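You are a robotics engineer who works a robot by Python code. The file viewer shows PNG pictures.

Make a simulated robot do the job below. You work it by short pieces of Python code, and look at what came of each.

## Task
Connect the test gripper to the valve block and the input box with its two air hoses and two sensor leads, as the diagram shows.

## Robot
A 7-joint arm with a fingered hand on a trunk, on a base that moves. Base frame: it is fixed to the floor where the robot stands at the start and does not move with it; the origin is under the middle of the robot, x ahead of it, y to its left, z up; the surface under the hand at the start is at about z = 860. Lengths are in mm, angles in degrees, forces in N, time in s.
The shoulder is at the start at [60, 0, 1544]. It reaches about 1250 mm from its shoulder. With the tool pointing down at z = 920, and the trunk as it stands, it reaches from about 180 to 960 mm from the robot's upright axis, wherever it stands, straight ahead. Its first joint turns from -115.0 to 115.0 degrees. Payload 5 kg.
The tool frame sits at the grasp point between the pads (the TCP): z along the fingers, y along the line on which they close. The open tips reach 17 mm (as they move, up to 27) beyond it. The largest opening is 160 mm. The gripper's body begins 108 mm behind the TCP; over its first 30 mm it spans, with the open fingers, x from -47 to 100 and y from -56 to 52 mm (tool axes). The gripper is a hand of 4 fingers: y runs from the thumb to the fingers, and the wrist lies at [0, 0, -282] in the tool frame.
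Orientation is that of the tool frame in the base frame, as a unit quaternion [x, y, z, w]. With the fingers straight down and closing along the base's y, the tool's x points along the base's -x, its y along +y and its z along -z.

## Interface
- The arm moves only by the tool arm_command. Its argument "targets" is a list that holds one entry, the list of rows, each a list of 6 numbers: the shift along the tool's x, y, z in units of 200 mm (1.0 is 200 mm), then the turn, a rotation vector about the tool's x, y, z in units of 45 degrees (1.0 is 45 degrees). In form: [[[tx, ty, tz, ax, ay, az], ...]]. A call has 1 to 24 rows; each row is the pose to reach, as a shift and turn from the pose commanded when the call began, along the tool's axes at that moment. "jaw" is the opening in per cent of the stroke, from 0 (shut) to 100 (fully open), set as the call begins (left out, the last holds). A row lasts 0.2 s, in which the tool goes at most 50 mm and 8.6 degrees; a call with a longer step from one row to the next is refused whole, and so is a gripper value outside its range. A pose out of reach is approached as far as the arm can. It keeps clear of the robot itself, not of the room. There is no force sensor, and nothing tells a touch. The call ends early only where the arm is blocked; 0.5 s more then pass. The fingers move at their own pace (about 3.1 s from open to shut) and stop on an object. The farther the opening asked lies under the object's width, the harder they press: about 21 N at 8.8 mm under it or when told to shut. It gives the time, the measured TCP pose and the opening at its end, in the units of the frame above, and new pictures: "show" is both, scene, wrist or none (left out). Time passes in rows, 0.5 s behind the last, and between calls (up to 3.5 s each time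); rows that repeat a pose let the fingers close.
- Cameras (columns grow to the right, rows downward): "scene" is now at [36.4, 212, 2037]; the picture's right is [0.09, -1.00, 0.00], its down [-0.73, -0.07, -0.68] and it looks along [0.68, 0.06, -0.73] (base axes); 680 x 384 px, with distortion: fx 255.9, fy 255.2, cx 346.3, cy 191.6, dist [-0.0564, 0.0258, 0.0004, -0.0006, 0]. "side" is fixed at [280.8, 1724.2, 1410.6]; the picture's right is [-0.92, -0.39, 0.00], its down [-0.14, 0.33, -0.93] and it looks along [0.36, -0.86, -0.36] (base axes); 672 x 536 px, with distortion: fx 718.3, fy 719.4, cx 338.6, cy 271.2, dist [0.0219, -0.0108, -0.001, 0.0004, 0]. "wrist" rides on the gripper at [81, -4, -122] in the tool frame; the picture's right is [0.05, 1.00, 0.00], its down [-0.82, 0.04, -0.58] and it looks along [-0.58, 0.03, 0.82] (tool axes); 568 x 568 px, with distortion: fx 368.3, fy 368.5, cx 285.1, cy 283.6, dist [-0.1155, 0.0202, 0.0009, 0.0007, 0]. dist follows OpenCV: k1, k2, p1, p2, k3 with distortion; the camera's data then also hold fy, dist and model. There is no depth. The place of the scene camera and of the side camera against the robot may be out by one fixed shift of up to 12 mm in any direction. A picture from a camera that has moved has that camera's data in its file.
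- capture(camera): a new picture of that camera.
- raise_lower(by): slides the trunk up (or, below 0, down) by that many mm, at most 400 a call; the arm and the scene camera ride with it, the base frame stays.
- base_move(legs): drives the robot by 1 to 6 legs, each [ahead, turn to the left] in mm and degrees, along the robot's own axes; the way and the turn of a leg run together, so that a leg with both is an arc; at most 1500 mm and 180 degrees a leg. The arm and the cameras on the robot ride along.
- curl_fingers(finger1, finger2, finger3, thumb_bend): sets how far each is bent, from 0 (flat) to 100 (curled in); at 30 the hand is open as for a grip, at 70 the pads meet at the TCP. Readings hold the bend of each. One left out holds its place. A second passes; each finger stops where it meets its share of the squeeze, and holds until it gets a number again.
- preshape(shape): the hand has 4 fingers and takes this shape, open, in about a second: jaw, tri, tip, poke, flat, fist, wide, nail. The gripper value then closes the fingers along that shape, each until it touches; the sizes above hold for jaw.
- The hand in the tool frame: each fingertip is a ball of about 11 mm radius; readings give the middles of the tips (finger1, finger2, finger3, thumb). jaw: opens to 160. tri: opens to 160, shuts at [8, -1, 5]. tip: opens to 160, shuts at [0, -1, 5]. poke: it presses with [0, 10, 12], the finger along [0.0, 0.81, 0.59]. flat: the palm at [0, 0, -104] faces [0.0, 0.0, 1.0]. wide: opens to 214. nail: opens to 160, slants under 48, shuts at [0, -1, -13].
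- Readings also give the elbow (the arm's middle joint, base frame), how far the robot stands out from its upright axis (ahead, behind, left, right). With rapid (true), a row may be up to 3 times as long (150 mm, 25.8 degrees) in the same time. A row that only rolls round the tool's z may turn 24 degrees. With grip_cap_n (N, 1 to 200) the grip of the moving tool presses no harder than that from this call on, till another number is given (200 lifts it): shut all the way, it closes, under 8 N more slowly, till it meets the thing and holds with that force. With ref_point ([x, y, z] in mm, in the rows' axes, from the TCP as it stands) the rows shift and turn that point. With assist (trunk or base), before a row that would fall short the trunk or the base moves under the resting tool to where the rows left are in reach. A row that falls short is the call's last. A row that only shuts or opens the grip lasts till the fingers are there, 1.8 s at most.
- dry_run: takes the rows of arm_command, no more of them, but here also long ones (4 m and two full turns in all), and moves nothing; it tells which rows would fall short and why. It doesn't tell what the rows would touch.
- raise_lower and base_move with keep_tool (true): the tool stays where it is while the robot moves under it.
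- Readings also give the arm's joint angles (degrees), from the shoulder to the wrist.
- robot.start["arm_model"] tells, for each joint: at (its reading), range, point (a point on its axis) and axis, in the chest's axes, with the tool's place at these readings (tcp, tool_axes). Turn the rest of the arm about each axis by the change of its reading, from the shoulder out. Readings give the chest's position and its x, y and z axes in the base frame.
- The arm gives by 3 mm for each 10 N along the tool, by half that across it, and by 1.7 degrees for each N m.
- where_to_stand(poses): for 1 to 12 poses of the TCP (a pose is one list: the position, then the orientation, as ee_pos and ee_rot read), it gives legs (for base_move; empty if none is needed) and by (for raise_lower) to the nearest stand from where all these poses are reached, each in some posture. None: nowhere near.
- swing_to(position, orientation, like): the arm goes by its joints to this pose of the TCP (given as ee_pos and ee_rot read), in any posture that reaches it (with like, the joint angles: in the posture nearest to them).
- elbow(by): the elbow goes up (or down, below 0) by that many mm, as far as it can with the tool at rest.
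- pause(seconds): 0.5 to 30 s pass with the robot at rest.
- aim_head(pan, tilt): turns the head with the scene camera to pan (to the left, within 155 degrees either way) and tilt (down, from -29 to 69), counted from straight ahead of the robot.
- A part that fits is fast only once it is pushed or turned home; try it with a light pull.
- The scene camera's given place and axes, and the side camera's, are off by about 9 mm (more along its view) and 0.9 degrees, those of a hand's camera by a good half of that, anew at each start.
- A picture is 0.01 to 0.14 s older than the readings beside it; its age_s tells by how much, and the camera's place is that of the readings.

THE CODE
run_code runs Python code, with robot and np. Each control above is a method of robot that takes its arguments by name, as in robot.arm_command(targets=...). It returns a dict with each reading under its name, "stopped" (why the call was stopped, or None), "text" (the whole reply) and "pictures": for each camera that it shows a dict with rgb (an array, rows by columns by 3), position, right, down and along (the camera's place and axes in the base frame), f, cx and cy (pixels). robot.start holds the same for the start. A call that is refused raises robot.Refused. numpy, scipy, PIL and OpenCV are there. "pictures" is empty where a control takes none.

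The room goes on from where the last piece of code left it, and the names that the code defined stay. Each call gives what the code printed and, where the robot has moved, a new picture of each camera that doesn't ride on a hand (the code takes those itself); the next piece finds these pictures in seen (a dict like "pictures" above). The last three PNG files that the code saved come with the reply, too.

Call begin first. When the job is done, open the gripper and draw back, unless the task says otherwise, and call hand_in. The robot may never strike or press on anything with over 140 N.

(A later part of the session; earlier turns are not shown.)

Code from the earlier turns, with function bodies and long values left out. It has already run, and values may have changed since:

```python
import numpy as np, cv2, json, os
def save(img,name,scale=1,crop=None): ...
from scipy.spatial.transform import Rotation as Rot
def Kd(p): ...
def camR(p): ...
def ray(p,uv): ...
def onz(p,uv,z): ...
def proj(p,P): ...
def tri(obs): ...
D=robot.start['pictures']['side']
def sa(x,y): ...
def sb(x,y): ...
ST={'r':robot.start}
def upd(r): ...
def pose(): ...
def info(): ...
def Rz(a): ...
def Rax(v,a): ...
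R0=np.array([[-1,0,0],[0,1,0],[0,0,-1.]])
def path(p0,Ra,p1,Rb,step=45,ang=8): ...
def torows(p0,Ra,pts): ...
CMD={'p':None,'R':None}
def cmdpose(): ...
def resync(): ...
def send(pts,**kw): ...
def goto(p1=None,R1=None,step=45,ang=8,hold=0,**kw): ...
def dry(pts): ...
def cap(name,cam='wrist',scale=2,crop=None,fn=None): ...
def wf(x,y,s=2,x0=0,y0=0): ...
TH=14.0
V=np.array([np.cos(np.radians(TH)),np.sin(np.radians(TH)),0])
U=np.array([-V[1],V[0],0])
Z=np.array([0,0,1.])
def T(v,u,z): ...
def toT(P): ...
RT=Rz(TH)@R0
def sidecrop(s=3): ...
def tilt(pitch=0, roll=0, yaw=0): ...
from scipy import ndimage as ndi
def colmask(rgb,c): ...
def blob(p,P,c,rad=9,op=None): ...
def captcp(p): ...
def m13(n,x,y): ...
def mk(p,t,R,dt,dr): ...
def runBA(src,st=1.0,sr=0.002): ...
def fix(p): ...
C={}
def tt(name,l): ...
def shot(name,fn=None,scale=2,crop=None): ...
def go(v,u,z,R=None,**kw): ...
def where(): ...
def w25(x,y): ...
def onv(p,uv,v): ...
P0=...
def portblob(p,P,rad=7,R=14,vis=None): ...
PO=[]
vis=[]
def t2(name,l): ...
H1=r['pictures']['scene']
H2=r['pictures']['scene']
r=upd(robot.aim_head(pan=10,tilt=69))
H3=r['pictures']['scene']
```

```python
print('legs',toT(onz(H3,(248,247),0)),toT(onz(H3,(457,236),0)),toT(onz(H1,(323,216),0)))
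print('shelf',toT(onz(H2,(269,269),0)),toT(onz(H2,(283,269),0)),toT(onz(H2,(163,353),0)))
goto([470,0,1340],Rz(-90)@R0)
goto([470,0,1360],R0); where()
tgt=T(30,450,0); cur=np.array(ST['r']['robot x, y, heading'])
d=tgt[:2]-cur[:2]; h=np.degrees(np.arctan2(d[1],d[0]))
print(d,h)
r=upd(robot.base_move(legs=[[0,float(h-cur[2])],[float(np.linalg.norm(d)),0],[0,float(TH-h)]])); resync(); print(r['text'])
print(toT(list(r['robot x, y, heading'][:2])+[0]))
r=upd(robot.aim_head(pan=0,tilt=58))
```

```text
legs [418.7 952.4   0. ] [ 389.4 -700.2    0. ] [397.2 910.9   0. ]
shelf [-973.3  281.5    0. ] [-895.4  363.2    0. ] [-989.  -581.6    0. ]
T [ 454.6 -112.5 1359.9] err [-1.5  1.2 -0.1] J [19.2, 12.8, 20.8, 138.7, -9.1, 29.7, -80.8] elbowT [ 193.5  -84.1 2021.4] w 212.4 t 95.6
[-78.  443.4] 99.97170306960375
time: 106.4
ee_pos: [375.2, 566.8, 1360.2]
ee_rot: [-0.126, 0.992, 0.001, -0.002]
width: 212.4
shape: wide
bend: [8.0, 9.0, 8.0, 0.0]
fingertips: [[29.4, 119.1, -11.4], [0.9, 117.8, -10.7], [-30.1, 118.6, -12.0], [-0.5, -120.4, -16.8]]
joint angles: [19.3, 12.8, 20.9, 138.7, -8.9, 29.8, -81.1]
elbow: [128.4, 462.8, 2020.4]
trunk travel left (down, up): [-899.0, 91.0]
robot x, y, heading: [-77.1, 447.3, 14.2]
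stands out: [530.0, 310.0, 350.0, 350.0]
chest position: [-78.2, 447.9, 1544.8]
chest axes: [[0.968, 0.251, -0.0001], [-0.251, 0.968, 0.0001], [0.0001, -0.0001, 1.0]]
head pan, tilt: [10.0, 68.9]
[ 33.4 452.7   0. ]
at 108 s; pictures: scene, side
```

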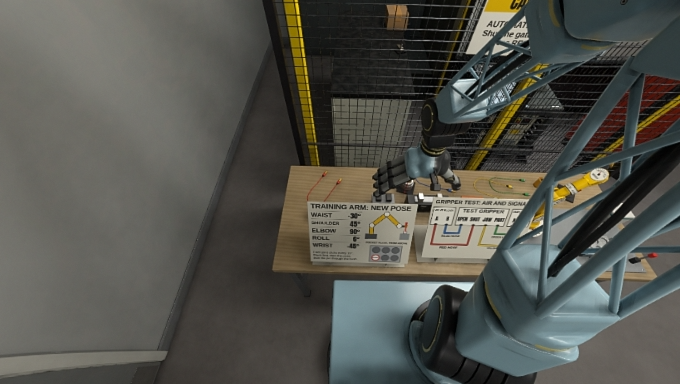

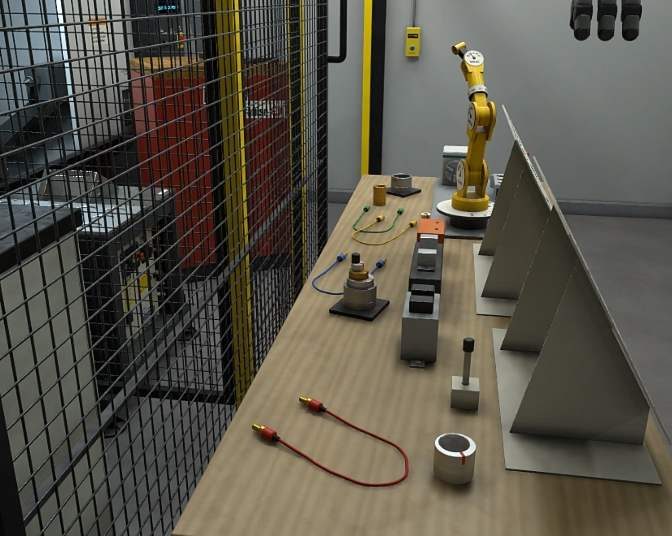

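```python
PORT={'Y':T(692,16.7,895.5),'X':T(692,66.7,895.5),'PART':T(692,191,895.5),'JAW':T(692,241,895.5),'SHUT':T(692,291,895.5),'OPEN':T(692,341,895.5),'B':T(692,466,895.5),'A':T(692,516,895.5)}
go(760,450,1330,RT)
go(750,430,1020,RT)
go(682,430,988,RT,step=15,hold=1); shot('q0'); where()
go(682,530,988,RT,step=20,hold=1); shot('q1','a.png',2)
for n in ['q0','q1']:
    for k in ['A','B','OPEN','SHUT']:
        b=portblob(C[n],PORT[k],rad=10,R=16)
        if b: print(n,k,toT(onv(C[n],b[0],692)),b[1:])
go(750,560,1030,RT,step=25)
go(790,720,1050,RT,hold=1); shot('r0','b.png',2.5); where()
```

```text
T [684.3 428.3 989.2] err [ 2.3 -1.7  1.2] J [7.3, 65.0, 4.9, 105.3, -23.7, 10.6, -71.4] elbowT [ 561.3  402.  1715.7] w 212.4 t 112.8
q0 A [692.  516.9 895.2] (np.float64(14.166666666666666), np.float64(5.666666666666667))
q0 B [692.  466.4 895.9] (np.float64(14.0), np.float64(5.333333333333333))
q0 OPEN [692.  341.8 897.5] (np.float64(17.5), np.float64(6.833333333333333))
q0 SHUT [692.  292.6 898.1] (np.float64(18.0), np.float64(7.0))
q1 A [692.  516.4 892.9] (np.float64(14.166666666666666), np.float64(5.333333333333333))
q1 B [692.  466.  893.6] (np.float64(14.333333333333334), np.float64(5.333333333333333))
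T [ 789.6  717.5 1049. ] err [-0.4 -2.5 -1. ] J [-14.5, 66.7, 8.3, 83.2, -14.7, 31.2, -59.0] elbowT [ 550.6  585.6 1705.7] w 212.4 t 116.9
at 117 s; pictures: scene, side, a.png, b.png
```

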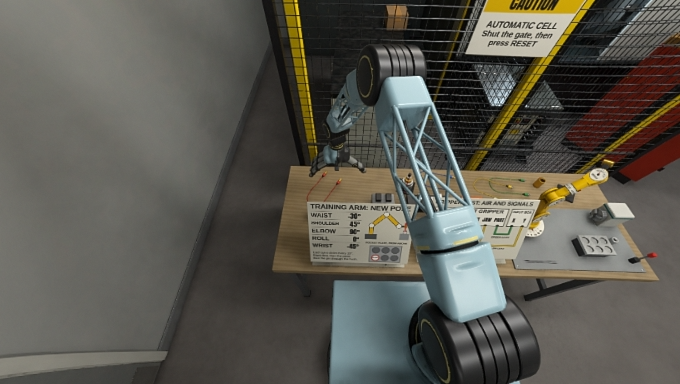

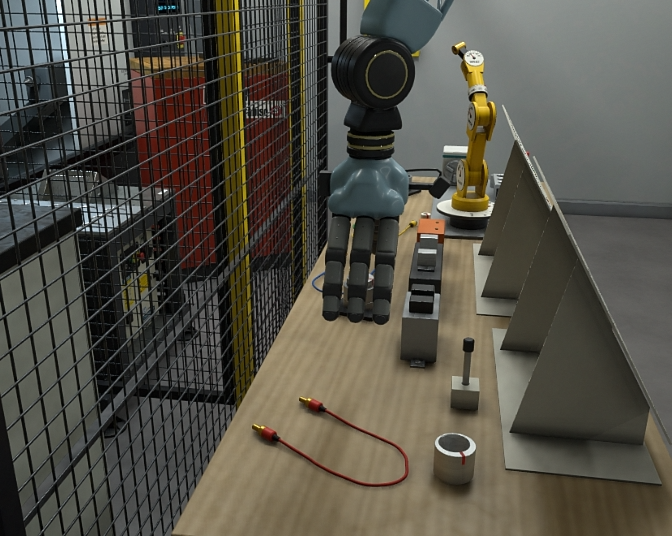

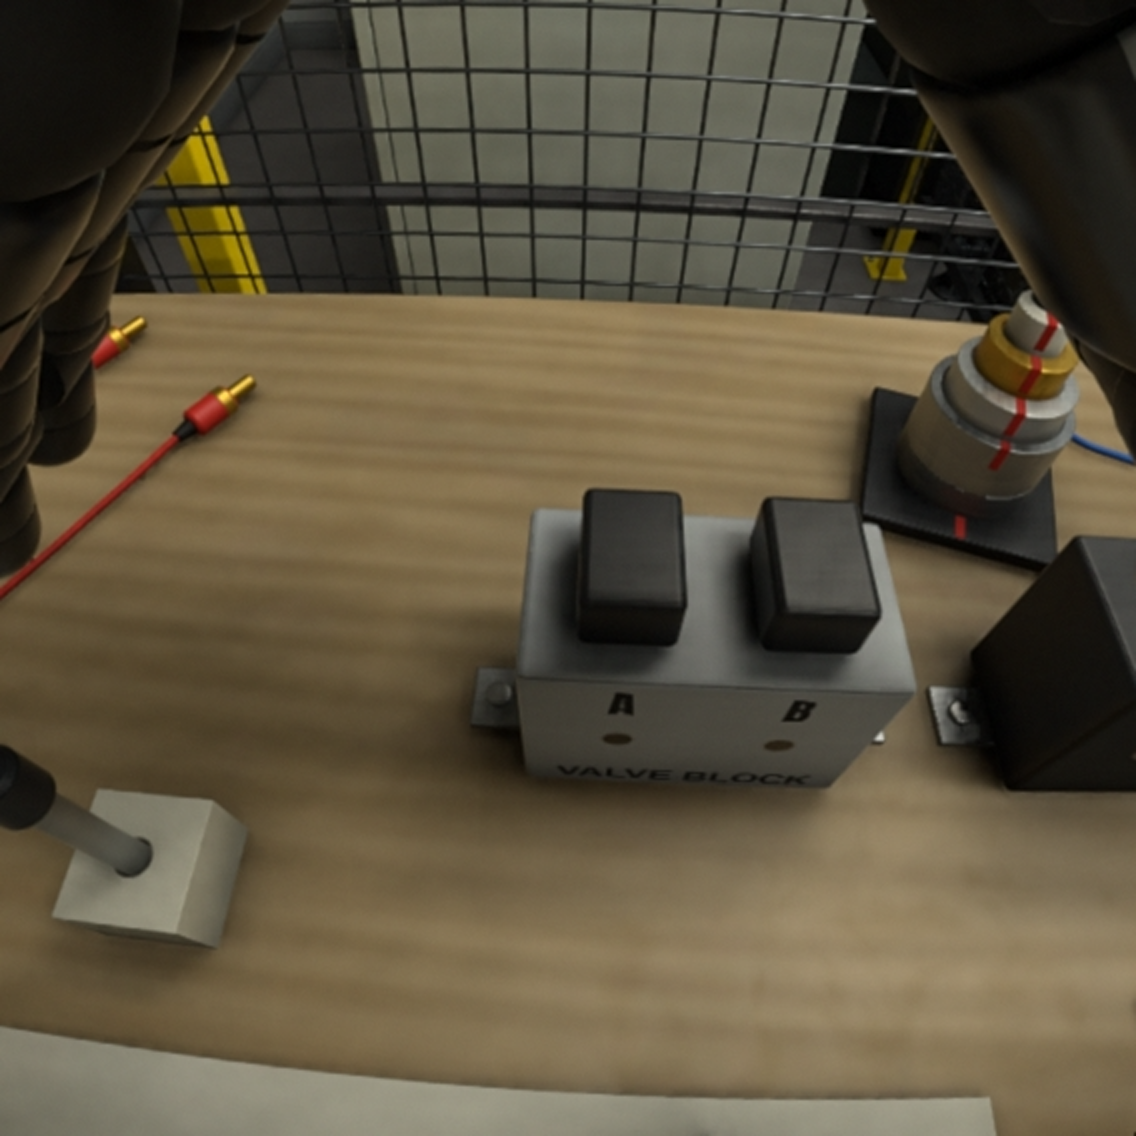

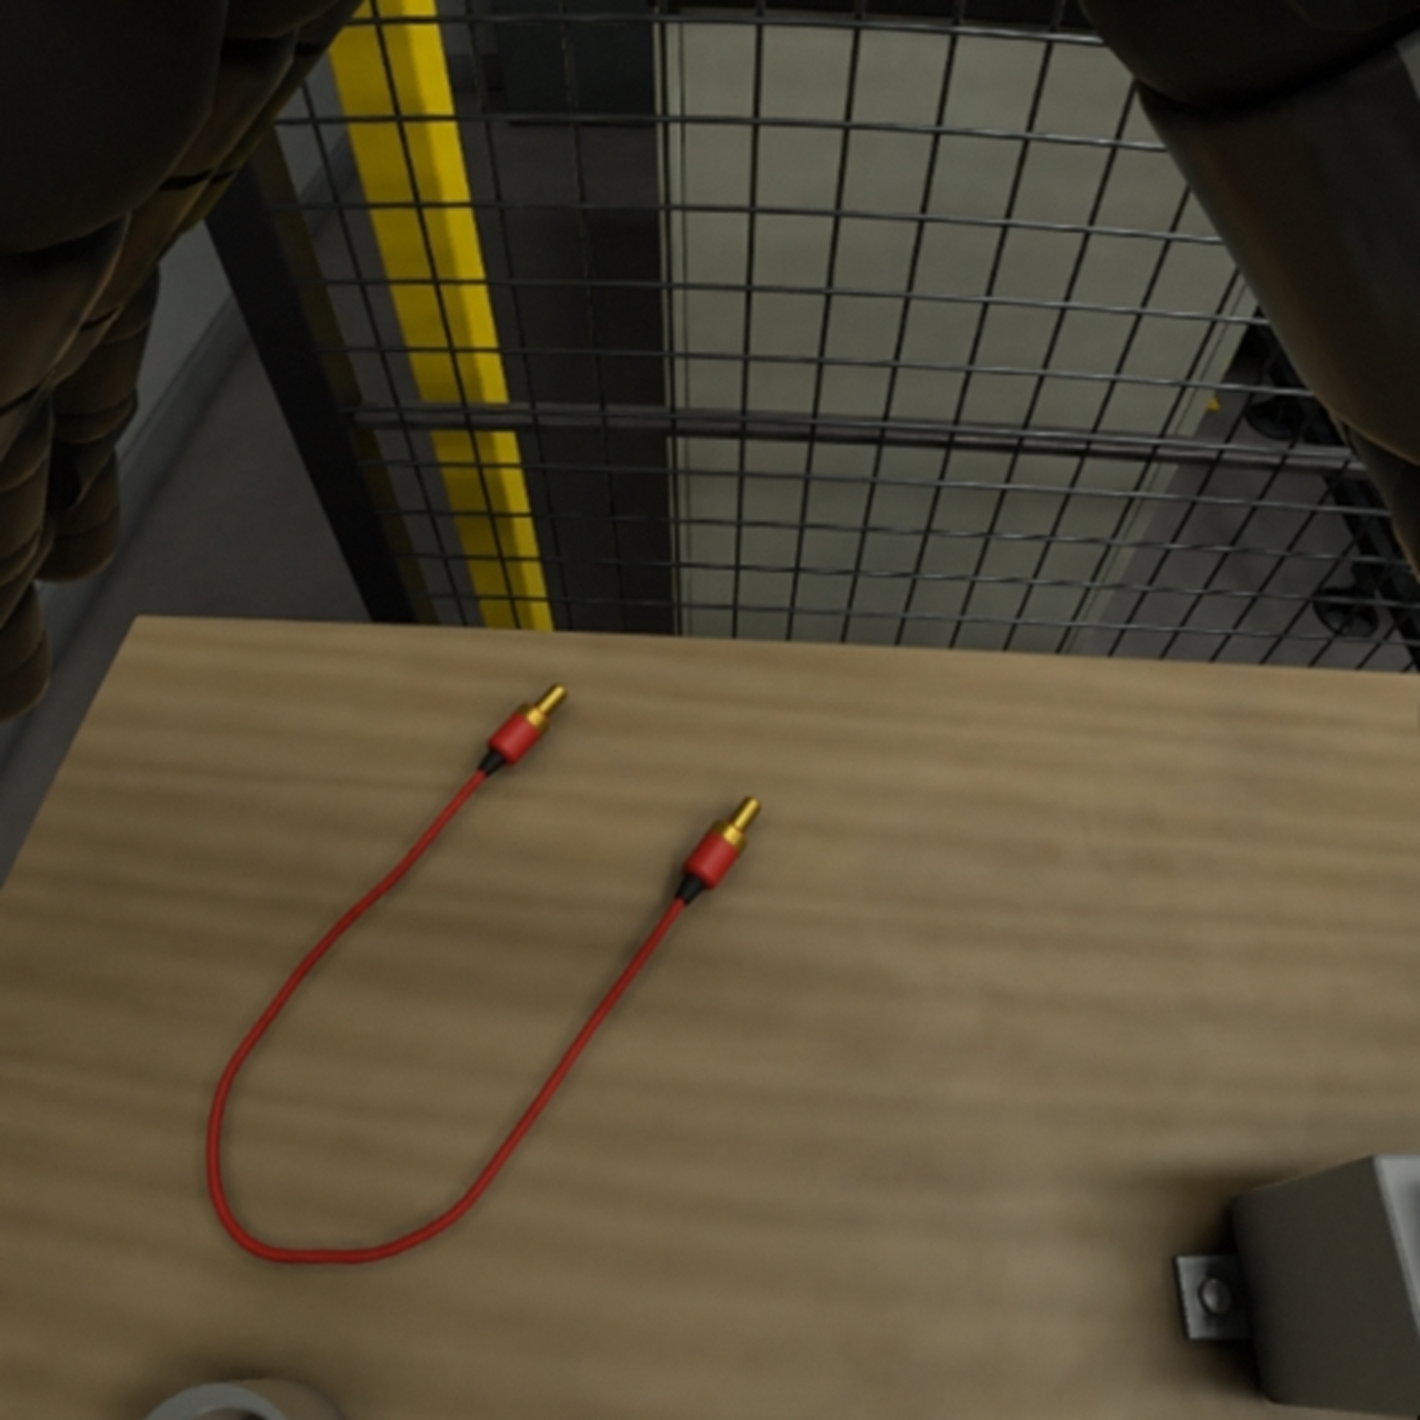

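```python
c=C['r0']
X,e=tri([(c,w25(713,860)),(C['q1'],wf(207,412))]); print('r2',toT(X),e)
X,e=tri([(c,w25(752,801)),(C['q1'],wf(251,380))]); print('r2 tip',toT(X),e)
for n,q in [('r2 tip',(753,799)),('collar front',(735,826)),('body front',(724,843)),('body back',(700,878)),('boot end',(682,901)),('r1',(514,736)),('r1 tip',(561,687))]: print(n,toT(onz(c,w25(*q),864)))
pl=[(682,901),(590,1030),(520,1130),(460,1210),(400,1245),(340,1256),(270,1253),(228,1222),(213,1160),(225,1085),(270,1015),(345,922),(400,868),(485,772)]
P=np.array([onz(c,w25(*q),858) for q in pl]); print('len',np.linalg.norm(np.diff(P,axis=0),axis=1).sum()); print(np.array([toT(q) for q in P]))
print('knob',*tri([(C['q1'],wf(8,785)),(D,sb(716,642))])); print(toT(tri([(C['q1'],wf(8,785)),(D,sb(716,642))])[0]))
print('block',[toT(onz(C['q1'],wf(*q),856)) for q in [(247,830),(218,946)]],[toT(onz(C['q1'],wf(*q),886)) for q in [(215,801),(180,933),(53,916),(97,790)]])
upd(robot.preshape(shape='tip'))
go(862,725,960,tilt(0,0,-30),jaw=25,hold=10); where(); print(ST['r']['fingertips'])
shot('r1','a.png',2.5)
```

```text
r2 [861.5 721.3 861.7] [0.1, 0.1]
r2 tip [888.7 707.7 859.4] [0.1, 0.1]
r2 tip [887.1 707.4 864. ]
collar front [875.1 713.7 864. ]
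body front [867.7 717.5 864. ]
body back [853.  725.5 864. ]
boot end [843.6 731.4 864. ]
r1 [910.  804.1 864. ]
r1 tip [935.5 788.8 864. ]
len 394.0300045776147
[[846.2 731.7 858. ]
 [797.  759.3 858. ]
 [762.9 778.  858. ]
 [737.3 793.  858. ]
 [725.5 809.7 858. ]
 [720.4 827.8 858. ]
 [718.7 850.1 858. ]
 [725.9 866.2 858. ]
 [743.6 876.9 858. ]
 [767.6 880.4 858. ]
 [792.7 871.9 858. ]
 [829.  854.1 858. ]
 [852.  838.8 858. ]
 [896.  814.5 858. ]]
knob [467.8 799.3 947.3] [0.6, 0.6]
[647.2 662.4 947.3]
block [array([664.2, 640.8, 856. ]), array([626.2, 640.3, 856. ])] [array([665. , 640.4, 886. ]), array([625.7, 639.4, 886. ]), array([625.5, 680.2, 886. ]), array([664.5, 680.9, 886. ])]
T [864.  723.9 960.4] err [ 2.  -1.1  0.4] J [-16.9, 81.2, 3.2, 61.0, -4.8, 37.7, -38.2] elbowT [ 568.1  607.3 1578.5] w 39.2 t 121.1
[[29.9, 125.7, -15.0], [-0.2, 29.3, 6.6], [-30.7, 125.5, -14.8], [-0.6, -33.3, 4.8]]
at 121 s; pictures: scene, side, a.png
```

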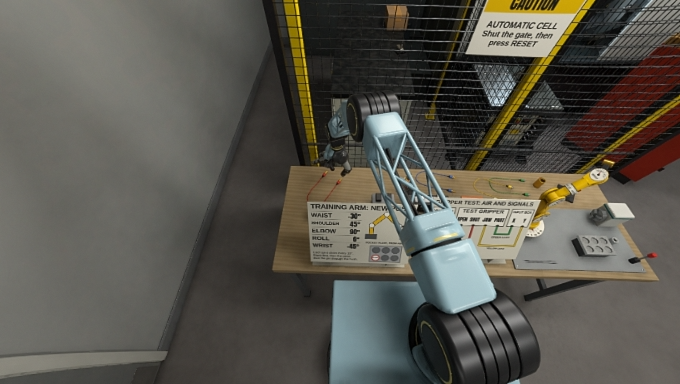

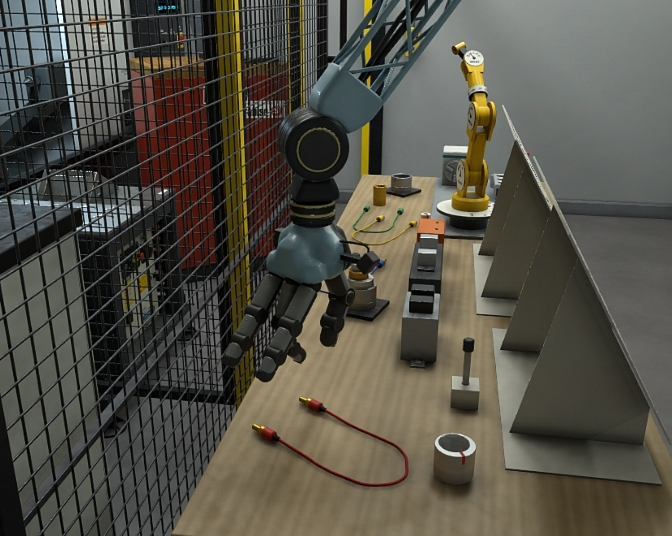

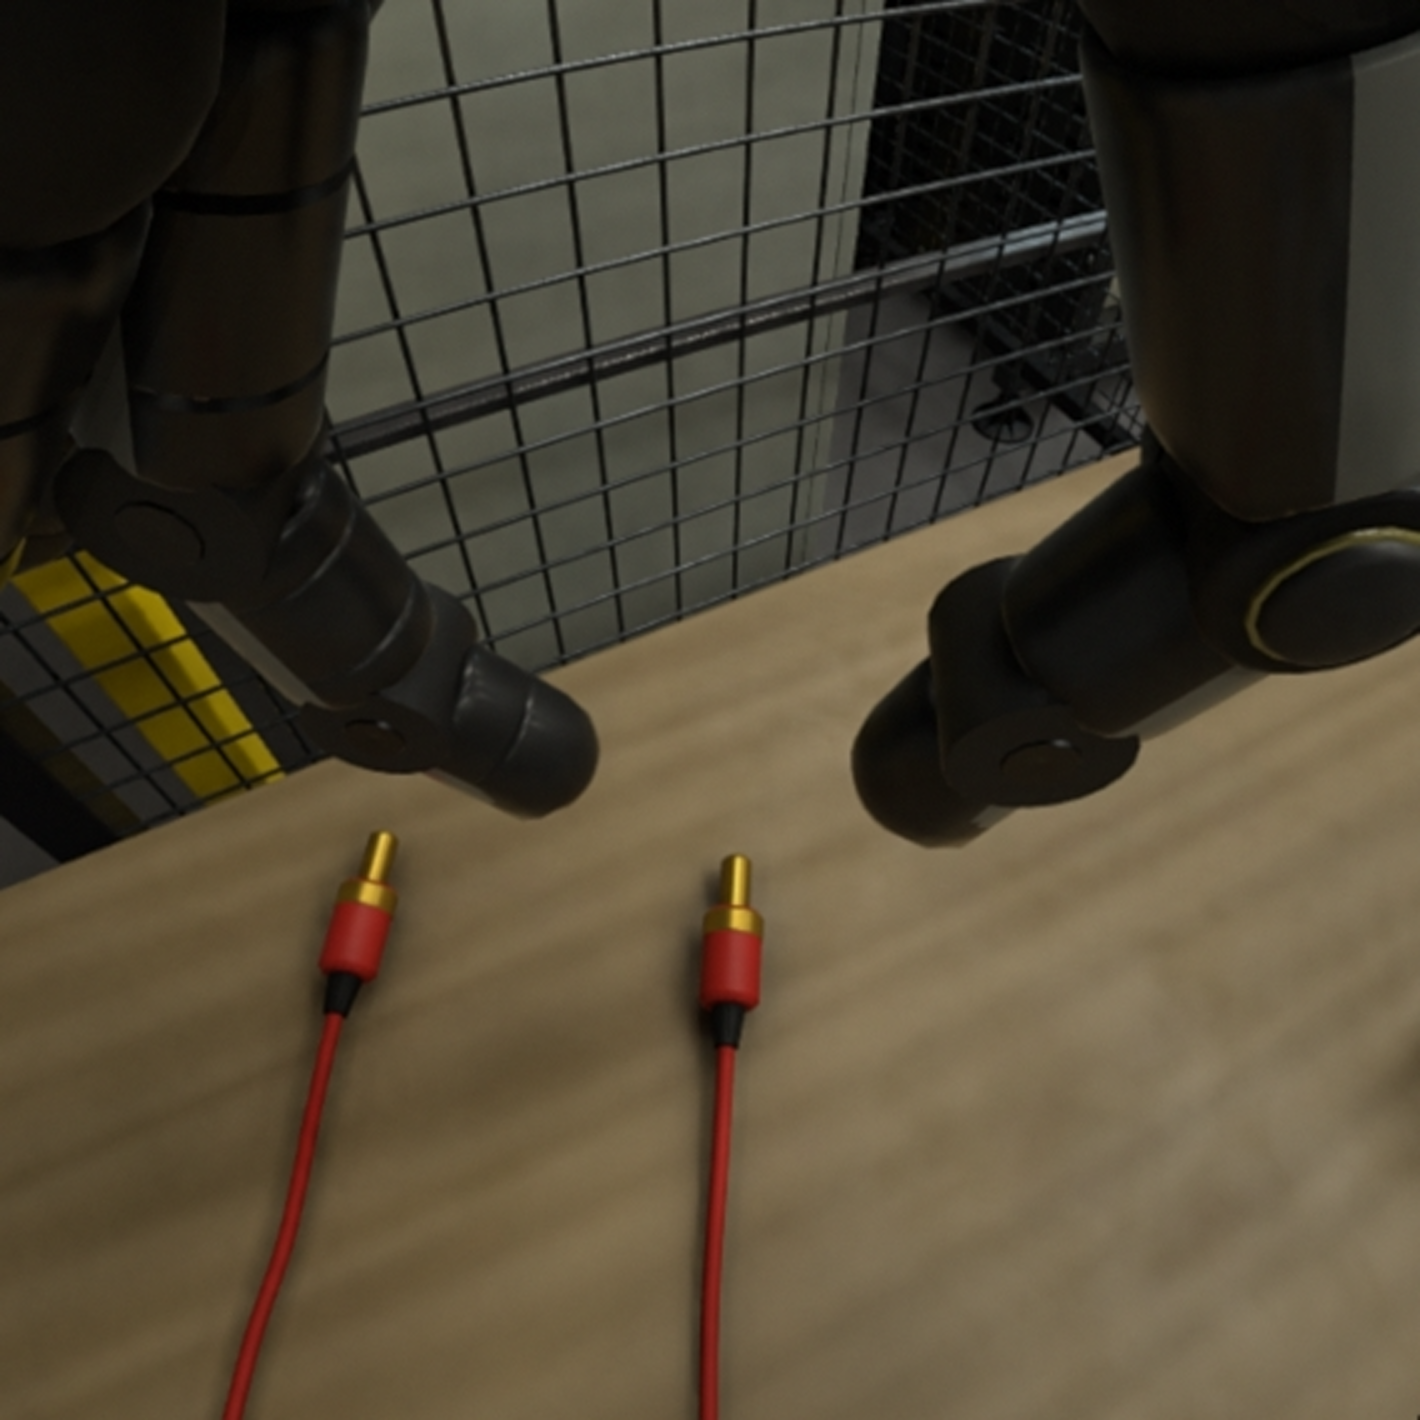

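```python
def basis(d):
    d=np.array(d,float); d/=np.linalg.norm(d); a=np.cross(d,[0.01,0.02,1.]); a/=np.linalg.norm(a); return d,a,np.cross(d,a)
ANG=np.linspace(0,2*np.pi,32,endpoint=False)
def circ(c,d,r):
    d,a,b=basis(d); return c+r*(np.outer(np.cos(ANG),a)+np.outer(np.sin(ANG),b))
# parts: (s0,r0,s1,r1); s=0 at the back of the body
HOSE={'boot':(-11,2.2,0,4.2),'body':(0,7.2,18,7.2),'collar':(18,7.2,24,7.2),'pin':(24,3.5,39,3.5)}
def hullpts(p,P,d,part):
    s0,r0,s1,r1=part; d=np.array(d,float); d=d/np.linalg.norm(d)
    uv=proj(p,np.vstack([circ(P+d*s0,d,r0),circ(P+d*s1,d,r1)])); return cv2.convexHull(uv.astype('f4')).reshape(-1,2)
def zoom(p,ctr,half=50,s=8,plugs=(),pts=(),circs=(),gain=1.0,gamma=1.0,flip=True):
    x0,y0=int(round(ctr[0]))-half,int(round(ctr[1]))-half
    a=cv2.getRectSubPix(p['rgb'],(2*half+1,2*half+1),(x0+half,y0+half)); a=cv2.resize(a,None,fx=s,fy=s,interpolation=cv2.INTER_CUBIC)
    a=np.clip(255*((a/255.)**gamma)*gain,0,255).astype('u1')
    f=lambda uv:(((np.array(uv)-[x0,y0]+.5)*s-.5)*16).astype(np.int32)
    for P,d,M in plugs:
        for k,part in M.items(): cv2.polylines(a,[f(hullpts(p,P,d,part))],True,(0,255,255),1,cv2.LINE_AA,4)
    for c_,d,r in circs: cv2.polylines(a,[f(proj(p,circ(c_,d,r)))],True,(255,0,255),1,cv2.LINE_AA,4)
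    for P in pts: cv2.circle(a,tuple(int(x) for x in f(proj(p,P)[0])),40,(0,255,0),-1,cv2.LINE_AA,4)
    N=a.shape[0]
    ST['zoom']=(x0,y0,s,N,flip)
    return a[::-1,::-1].copy() if flip else a
def zpx(x,y,zz=None):
    x0,y0,s,N,flip=zz or ST['zoom']
    if flip: x,y=N-1-x,N-1-y
    return np.array([x0+(x+.5)/s-.5,y0+(y+.5)/s-.5])
c=C['r1']
X,e=tri([(c,w25(732,970)),(C['r0'],w25(713,860)),(C['q1'],wf(207,412))]); print('r2',toT(X),e)
X,e=tri([(c,w25(356,942)),(C['r0'],w25(514,736))]); print('r1',toT(X),e)
ZP=862.2
a=onz(c,w25(730,1000),ZP); b=onz(c,w25(736,860),ZP); d=(b-a)/np.linalg.norm(b-a); print(toT(a),toT(b),np.degrees(np.arctan2(d@U,d@V)))
save(np.hstack([zoom(c,proj(c,a+d*15)[0],55,7),zoom(c,proj(c,a+d*15)[0],55,7,plugs=[(a,d,HOSE)])]),'a.png')
```

```text
r2 [860.7 720.7 862.7] [0.5, 0.6, 0.2]
r1 [898.8 798.8 881.7] [0.3, 0.3]
[854.3 724.1 862.2] [886.8 705.4 862.2] -29.916713805824344
at 121 s; pictures: a.png
```

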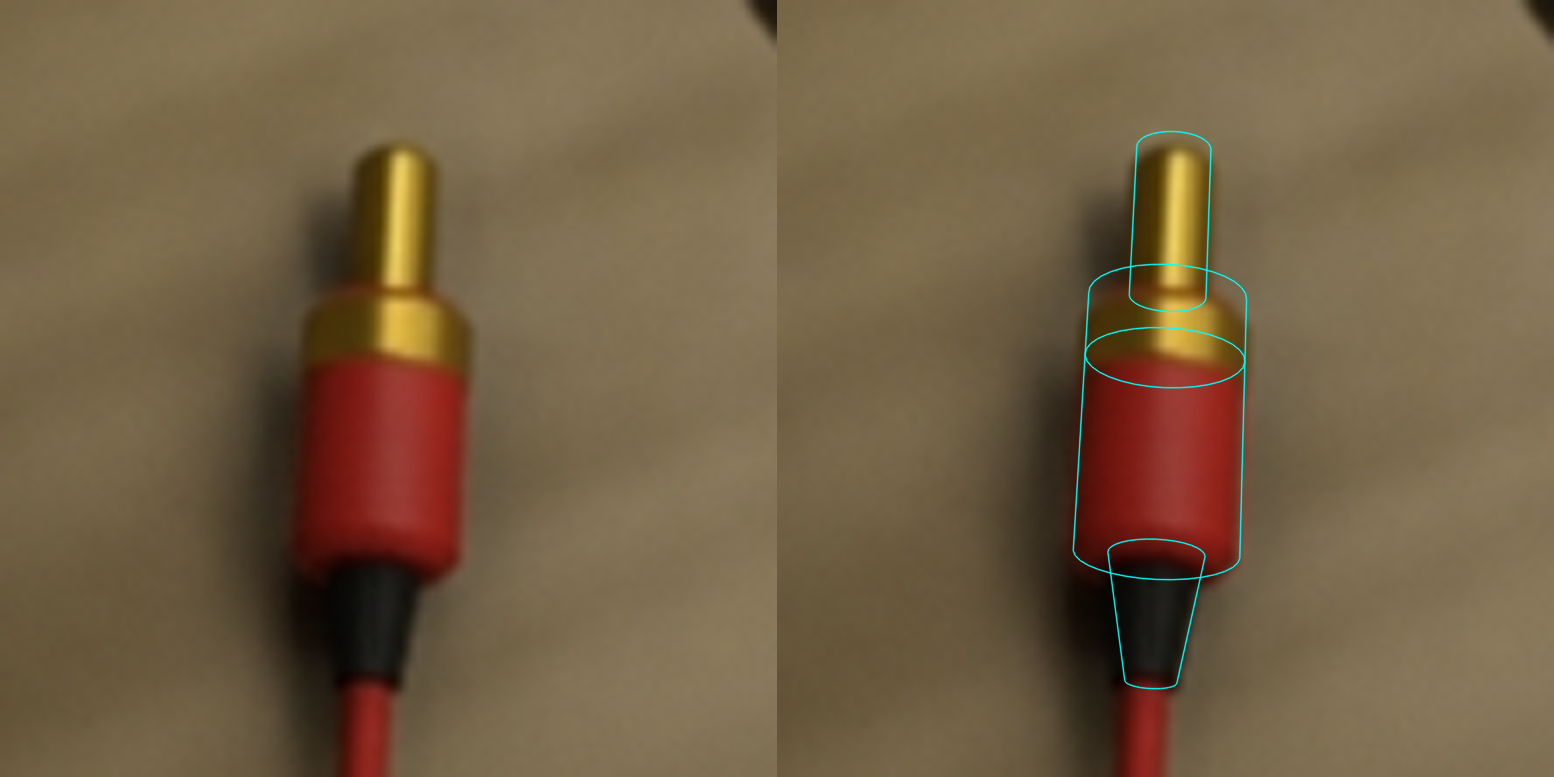

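```python
HOSE={'boot':(-10,2.8,0,4.2),'body':(0,7.3,17,7.3),'collar':(17,7.4,23.5,7.4),'pin':(23.5,3.8,39.5,3.8)}
def learn(g=0.3):
    if CMD['p'] is None: return
    p,R=pose(); CMD['p']=CMD['p']+g*(p-CMD['p']); CMD['R']=Rot.from_rotvec(g*Rot.from_matrix(R@CMD['R'].T).as_rotvec()).as_matrix()@CMD['R']
def fr(P,R=None,g=0.3,**kw):
    kw.setdefault('hold',1)
    r=goto(P,R,**kw); learn(g); return r
def rerr():
    p,R=pose(); e=np.degrees(Rot.from_matrix(R@cmdpose()[1].T).as_rotvec()); return np.round(toT(e),2).tolist()
PB=a-1.5*d; PD=d
Rg=tilt(0,0,-30)
G=PB+6.5*PD+Rg@np.array([0,0.7,0]); G[2]=0
learn(0.6)
fr(G+Z*920,Rg,jaw=20,step=20,g=0.5); where()
fr(G+Z*895,Rg,step=10,g=0.4); where(); print(rerr())
fr(G+Z*882,Rg,step=6); where(); print(rerr(),ST['r']['fingertips'])
c=shot('r2'); save(zoom(c,proj(c,PB+PD*10)[0],110,5,plugs=[(PB,PD,HOSE)]),'a.png')
```

```text
T [859.9 722.1 920.5] err [ 0.5 -0.   0.2] J [-17.3, 85.3, 2.8, 57.8, -5.0, 37.1, -37.7] elbowT [ 568.8  612.7 1542.9] w 31.9 t 122.4
T [859.1 724.  893.2] err [ 0.   1.1 -1.1] J [-17.4, 88.3, 2.9, 54.6, -5.1, 37.3, -37.8] elbowT [ 568.7  612.9 1517.1] w 31.9 t 123.4
[-0.09, -0.04, 0.01]
T [859.8 721.9 882.2] err [ 0.6 -0.2  0.1] J [-17.0, 89.7, 3.3, 53.2, -5.1, 37.2, -38.3] elbowT [ 568.8  609.4 1507.1] w 31.9 t 124.4
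[0.21, 0.09, 0.01] [[30.4, 124.9, -14.8], [-1.0, 26.1, 6.0], [-29.4, 125.5, -15.8], [-0.2, -28.4, 3.6]]
at 124 s; pictures: scene, side, a.png
```

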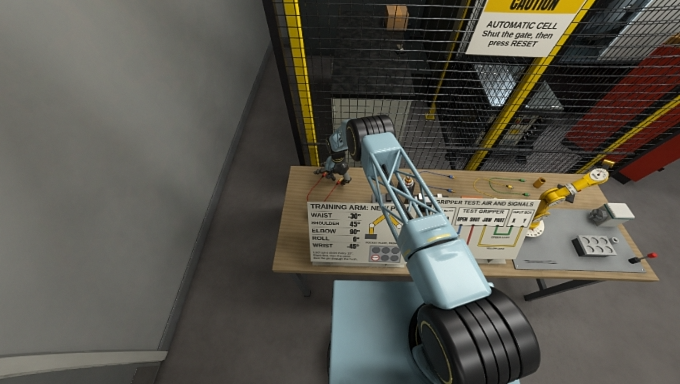

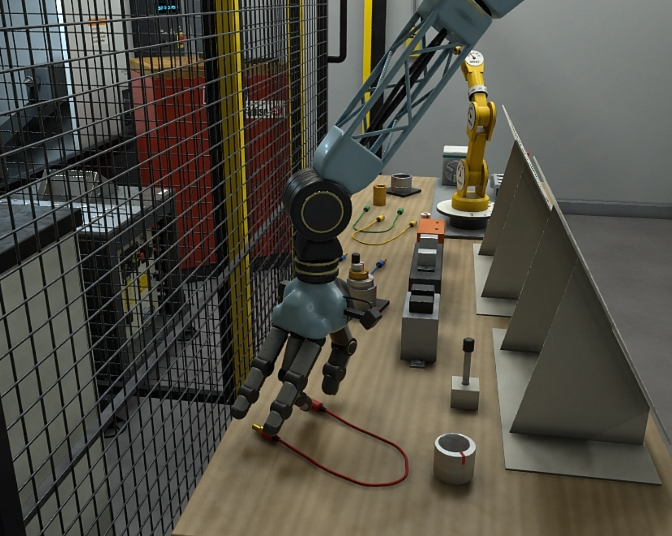

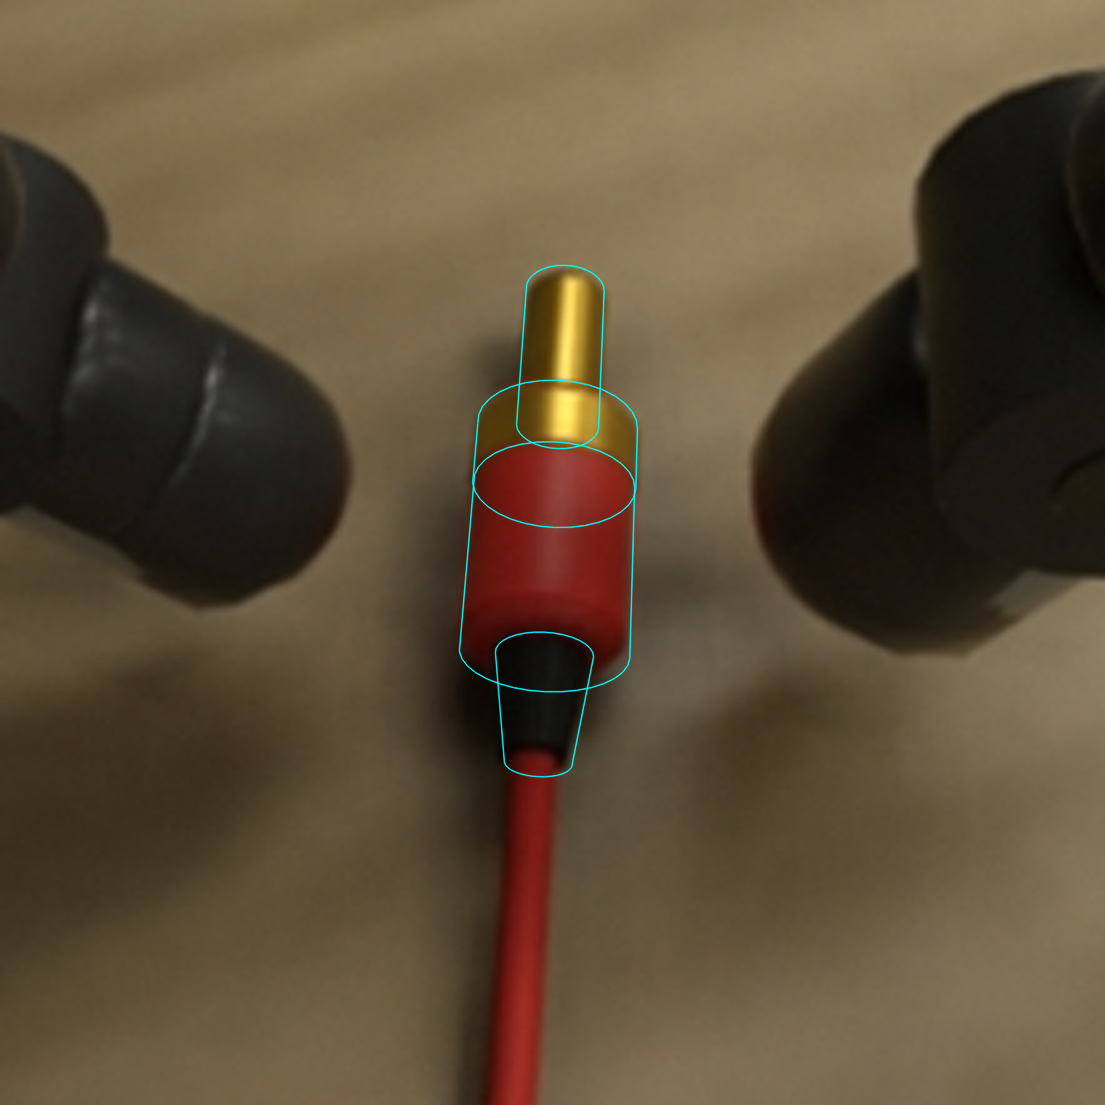

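```python
def track(a,b,ctr,half=20,srch=15):
    x,y=int(round(ctr[0])),int(round(ctr[1]))
    t=a[y-half:y+half+1,x-half:x+half+1]; w=b[y-half-srch:y+half+srch+1,x-half-srch:x+half+srch+1]
    m=cv2.matchTemplate(w,t,cv2.TM_CCOEFF_NORMED); j,i=np.unravel_index(m.argmax(),m.shape)
    def sub(l,c,r): return 0.5*(l-r)/(l-2*c+r) if (l-2*c+r)!=0 else 0
    dx=sub(*m[j,i-1:i+2]) if 0<i<m.shape[1]-1 else 0; dy=sub(*m[j-1:j+2,i]) if 0<j<m.shape[0]-1 else 0
    return np.round([i+dx-srch,j+dy-srch,m.max()],2).tolist()
def toolpx(c,q): return proj(c,c['t']+c['R']@np.array(q,float))[0]
prev=C['r2']
for z in [878,876,874.5,873,871.5,870]:
    goto(G+Z*z,Rg,hold=1); c=shot('tmp')
    print(z,toT(c['t']),'plug',track(prev['rgb'],c['rgb'],proj(prev,PB+PD*12)[0]),'finger',track(prev['rgb'],c['rgb'],toolpx(prev,[0,22,8]),18,6),'thumb',track(prev['rgb'],c['rgb'],toolpx(prev,[0,-24,6]),18,6),ST['r']['fingertips'][1::2]); prev=c
save(zoom(c,proj(c,PB+PD*10)[0],110,5,plugs=[(PB,PD,HOSE)]),'a.png')
```

```text
878 [858.3 722.7 878.3] plug [-0.56, 6.25, 0.98] finger [-0.05, -0.1, 1.0] thumb [0.04, -0.25, 0.99] [[-1.0, 26.1, 6.0], [-0.2, -28.4, 3.6]]
876 [857.7 722.  876.2] plug [1.67, 0.5, 0.99] finger [-0.02, -0.03, 1.0] thumb [0.01, -0.09, 1.0] [[-1.0, 26.1, 6.0], [-0.2, -28.4, 3.6]]
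874.5 [857.5 722.7 874.4] plug [-0.58, 2.59, 0.99] finger [-0.05, -0.12, 1.0] thumb [0.01, 0.19, 0.99] [[-1.0, 26.1, 6.0], [-0.2, -28.4, 3.6]]
873 [857.6 722.4 874.5] plug [-0.2, 3.15, 1.0] finger [-0.04, -0.09, 1.0] thumb [0.07, 0.53, 0.98] [[-1.0, 26.1, 6.0], [-0.2, -28.4, 3.6]]
871.5 [858.9 722.8 872.6] plug [-0.78, 1.89, 0.99] finger [-0.06, -0.15, 1.0] thumb [-0.04, 0.53, 0.98] [[-1.0, 26.1, 6.0], [-0.2, -28.4, 3.6]]
870 [856.8 723.6 871.3] plug [1.58, 3.47, 0.99] finger [-0.05, -0.25, 0.99] thumb [0.01, 0.67, 0.96] [[-1.0, 26.1, 6.0], [-0.2, -28.4, 3.6]]
at 128 s; pictures: scene, side, a.png
```

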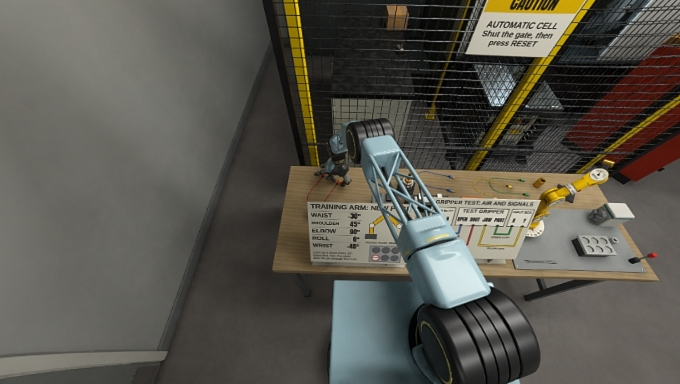

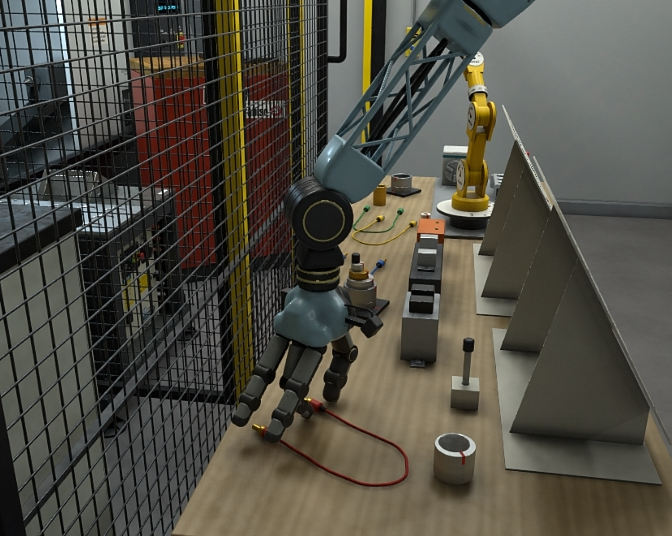

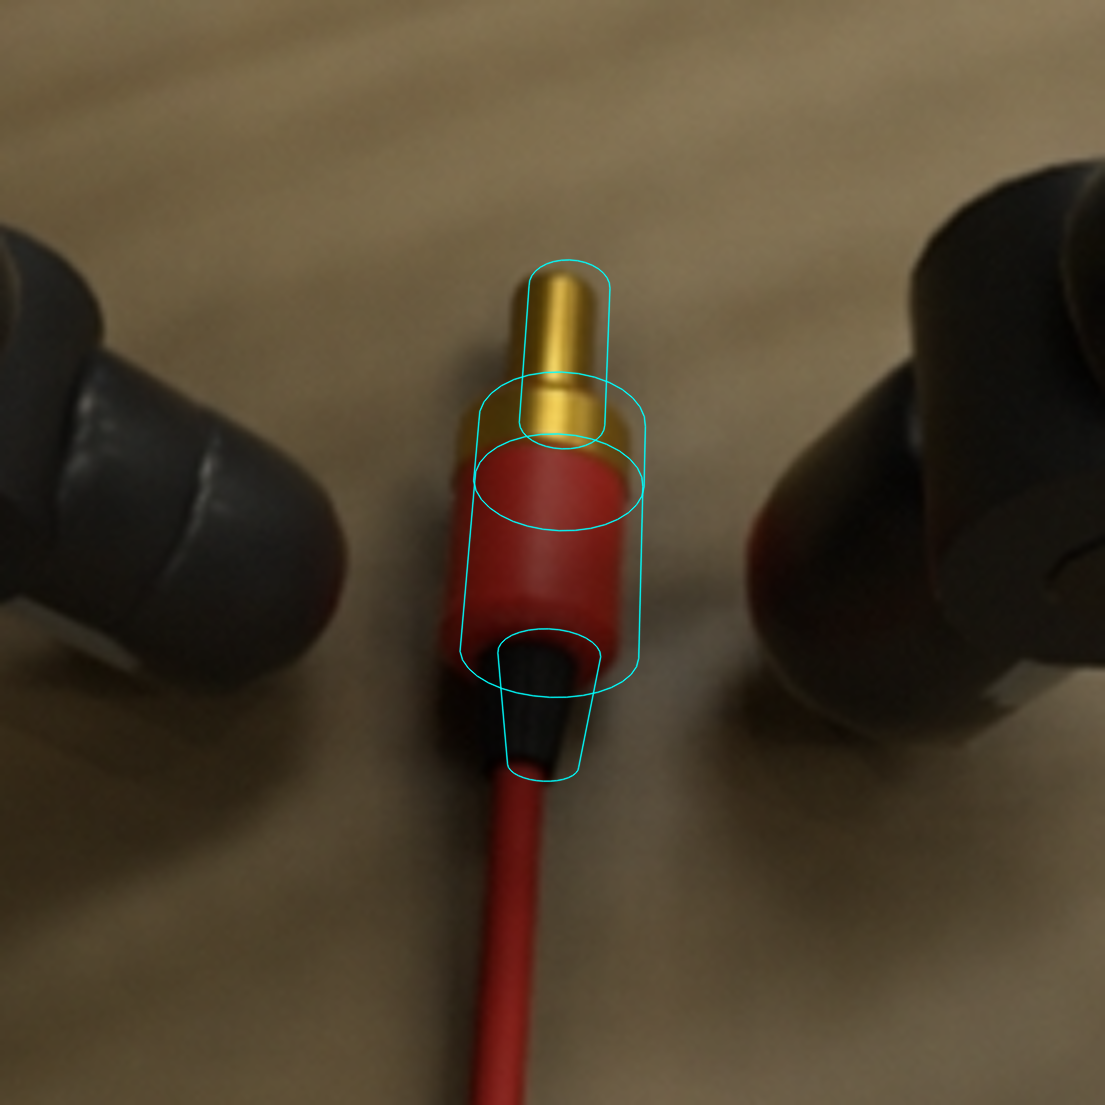

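```python
for z in [868.5,867]:
    goto(G+Z*z,Rg,hold=1); c=shot('tmp')
    print(z,toT(c['t']),'plug',track(prev['rgb'],c['rgb'],proj(prev,PB+PD*12)[0]),'finger',track(prev['rgb'],c['rgb'],toolpx(prev,[0,22,8]),18,6),'thumb',track(prev['rgb'],c['rgb'],toolpx(prev,[0,-24,6]),18,6),ST['r']['fingertips'][1::2],rerr()); prev=c
save(zoom(c,proj(c,PB+PD*10)[0],110,5,plugs=[(PB,PD,HOSE)],gamma=0.7),'a.png')
```

```text
868.5 [856.5 722.4 869.1] plug [-0.73, 1.6, 0.99] finger [-0.05, -0.1, 1.0] thumb [0.02, 0.33, 0.98] [[-1.0, 26.1, 6.0], [-0.2, -28.4, 3.6]] [0.3, 0.13, 0.02]
867 [856.8 722.6 868.8] plug [-0.83, 0.29, 0.99] finger [-0.14, -0.08, 1.0] thumb [-0.09, 0.16, 0.99] [[-1.0, 26.1, 6.0], [-0.2, -28.4, 3.6]] [0.26, 0.02, 0.02]
at 129 s; pictures: scene, side, a.png
```

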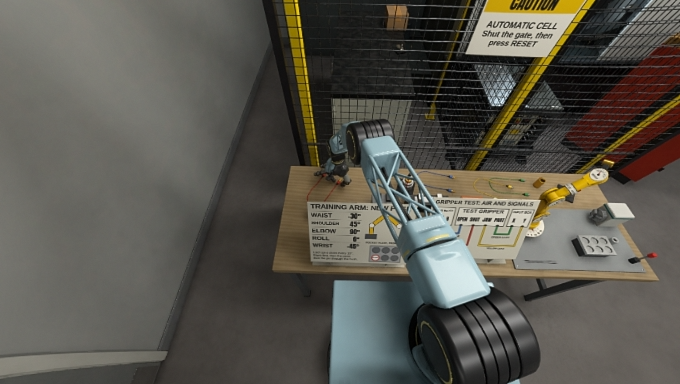

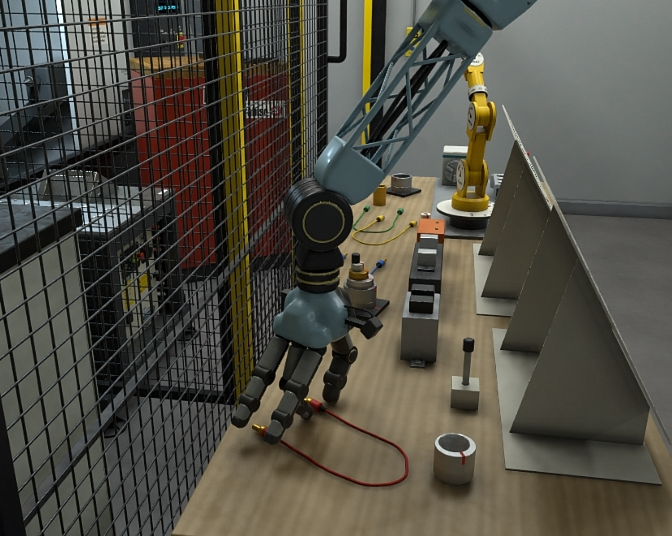

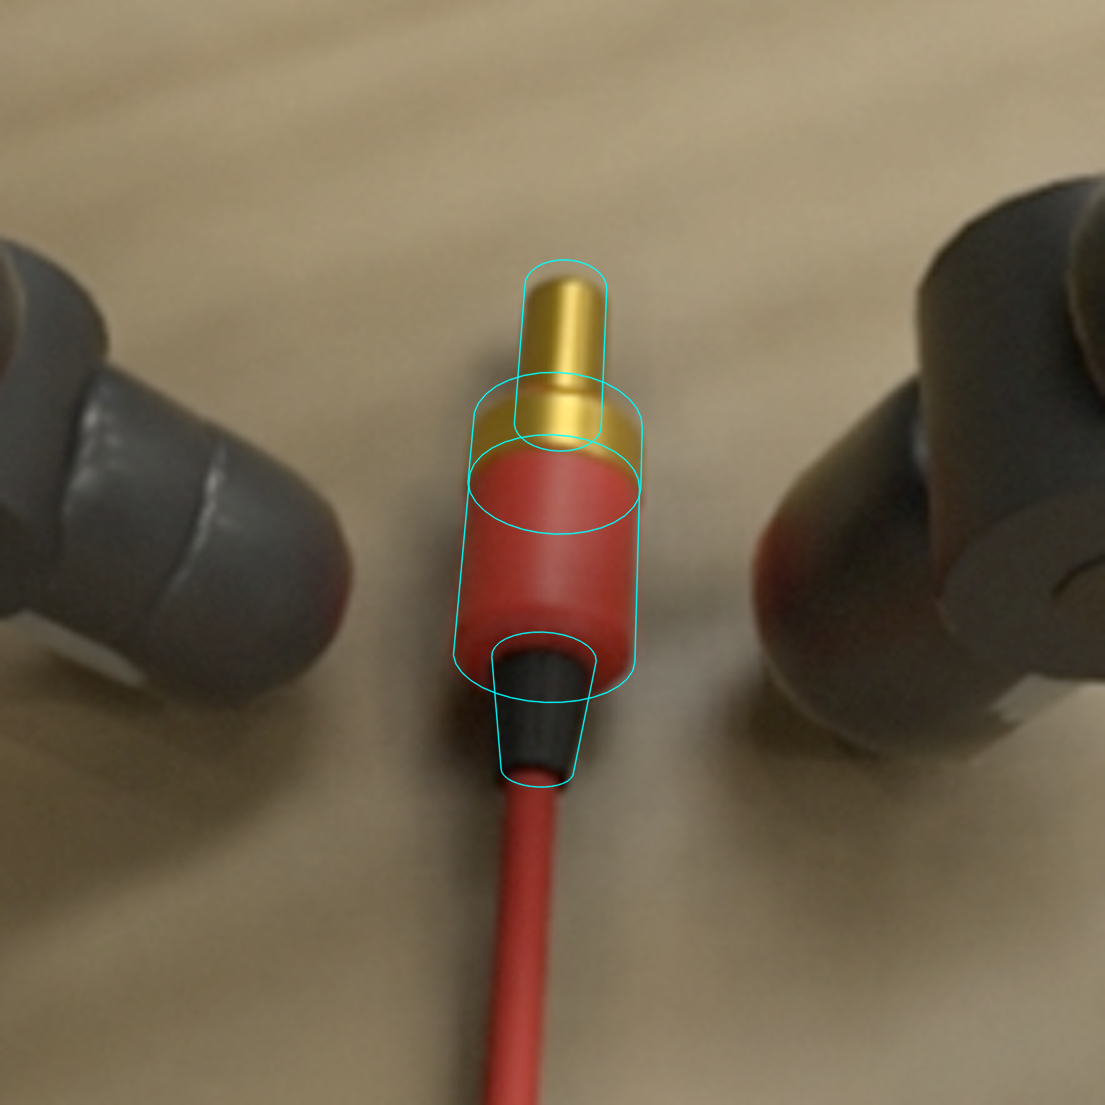

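```python
ZT=852.3; ZP=ZT+7.4
a=onz(c,zpx(544,680),ZP); b=onz(c,zpx(567,303),ZP); d=(b-a)/np.linalg.norm(b-a)
print(toT(a),toT(b),np.linalg.norm(b-a),np.degrees(np.arctan2(d@U,d@V)),'tool',c['R'].T@(a-c['t']),c['R'].T@(b-c['t']))
goto(G+Z*869.3,Rg,hold=1)
r=goto(jaw=0,grip_cap_n=6,hold=8); print(r['width'],r['fingertips'][1::2])
c1=shot('g1'); z1=zoom(c1,toolpx(c1,[-8,0,9]),80,4.5,gamma=0.7)
r=goto(jaw=0,grip_cap_n=200,hold=6); print(r['width'],r['fingertips'][1::2])
c2=shot('g2'); z2=zoom(c2,toolpx(c1,[-8,0,9]),80,4.5,gamma=0.7)
save(np.hstack([z1,z2]),'a.png'); where()
```

```text
[852.4 725.  859.7] [887.3 704.9 859.7] 40.31685539984171 -30.06325758561657 tool [ 5.  -0.1  9.1] [-35.4  -0.1   9. ]
7.3 [[0.6, 14.5, 5.5], [-0.3, -15.9, 3.4]]
6.6 [[0.6, 14.5, 5.5], [-0.3, -15.9, 3.4]]
T [857.8 722.1 870.1] err [-1.2 -0.1  0.8] J [-17.0, 91.1, 3.3, 51.8, -5.1, 37.1, -38.3] elbowT [ 568.   607.7 1495. ] w 6.6 t 134.1
at 134 s; pictures: scene, side, a.png
```

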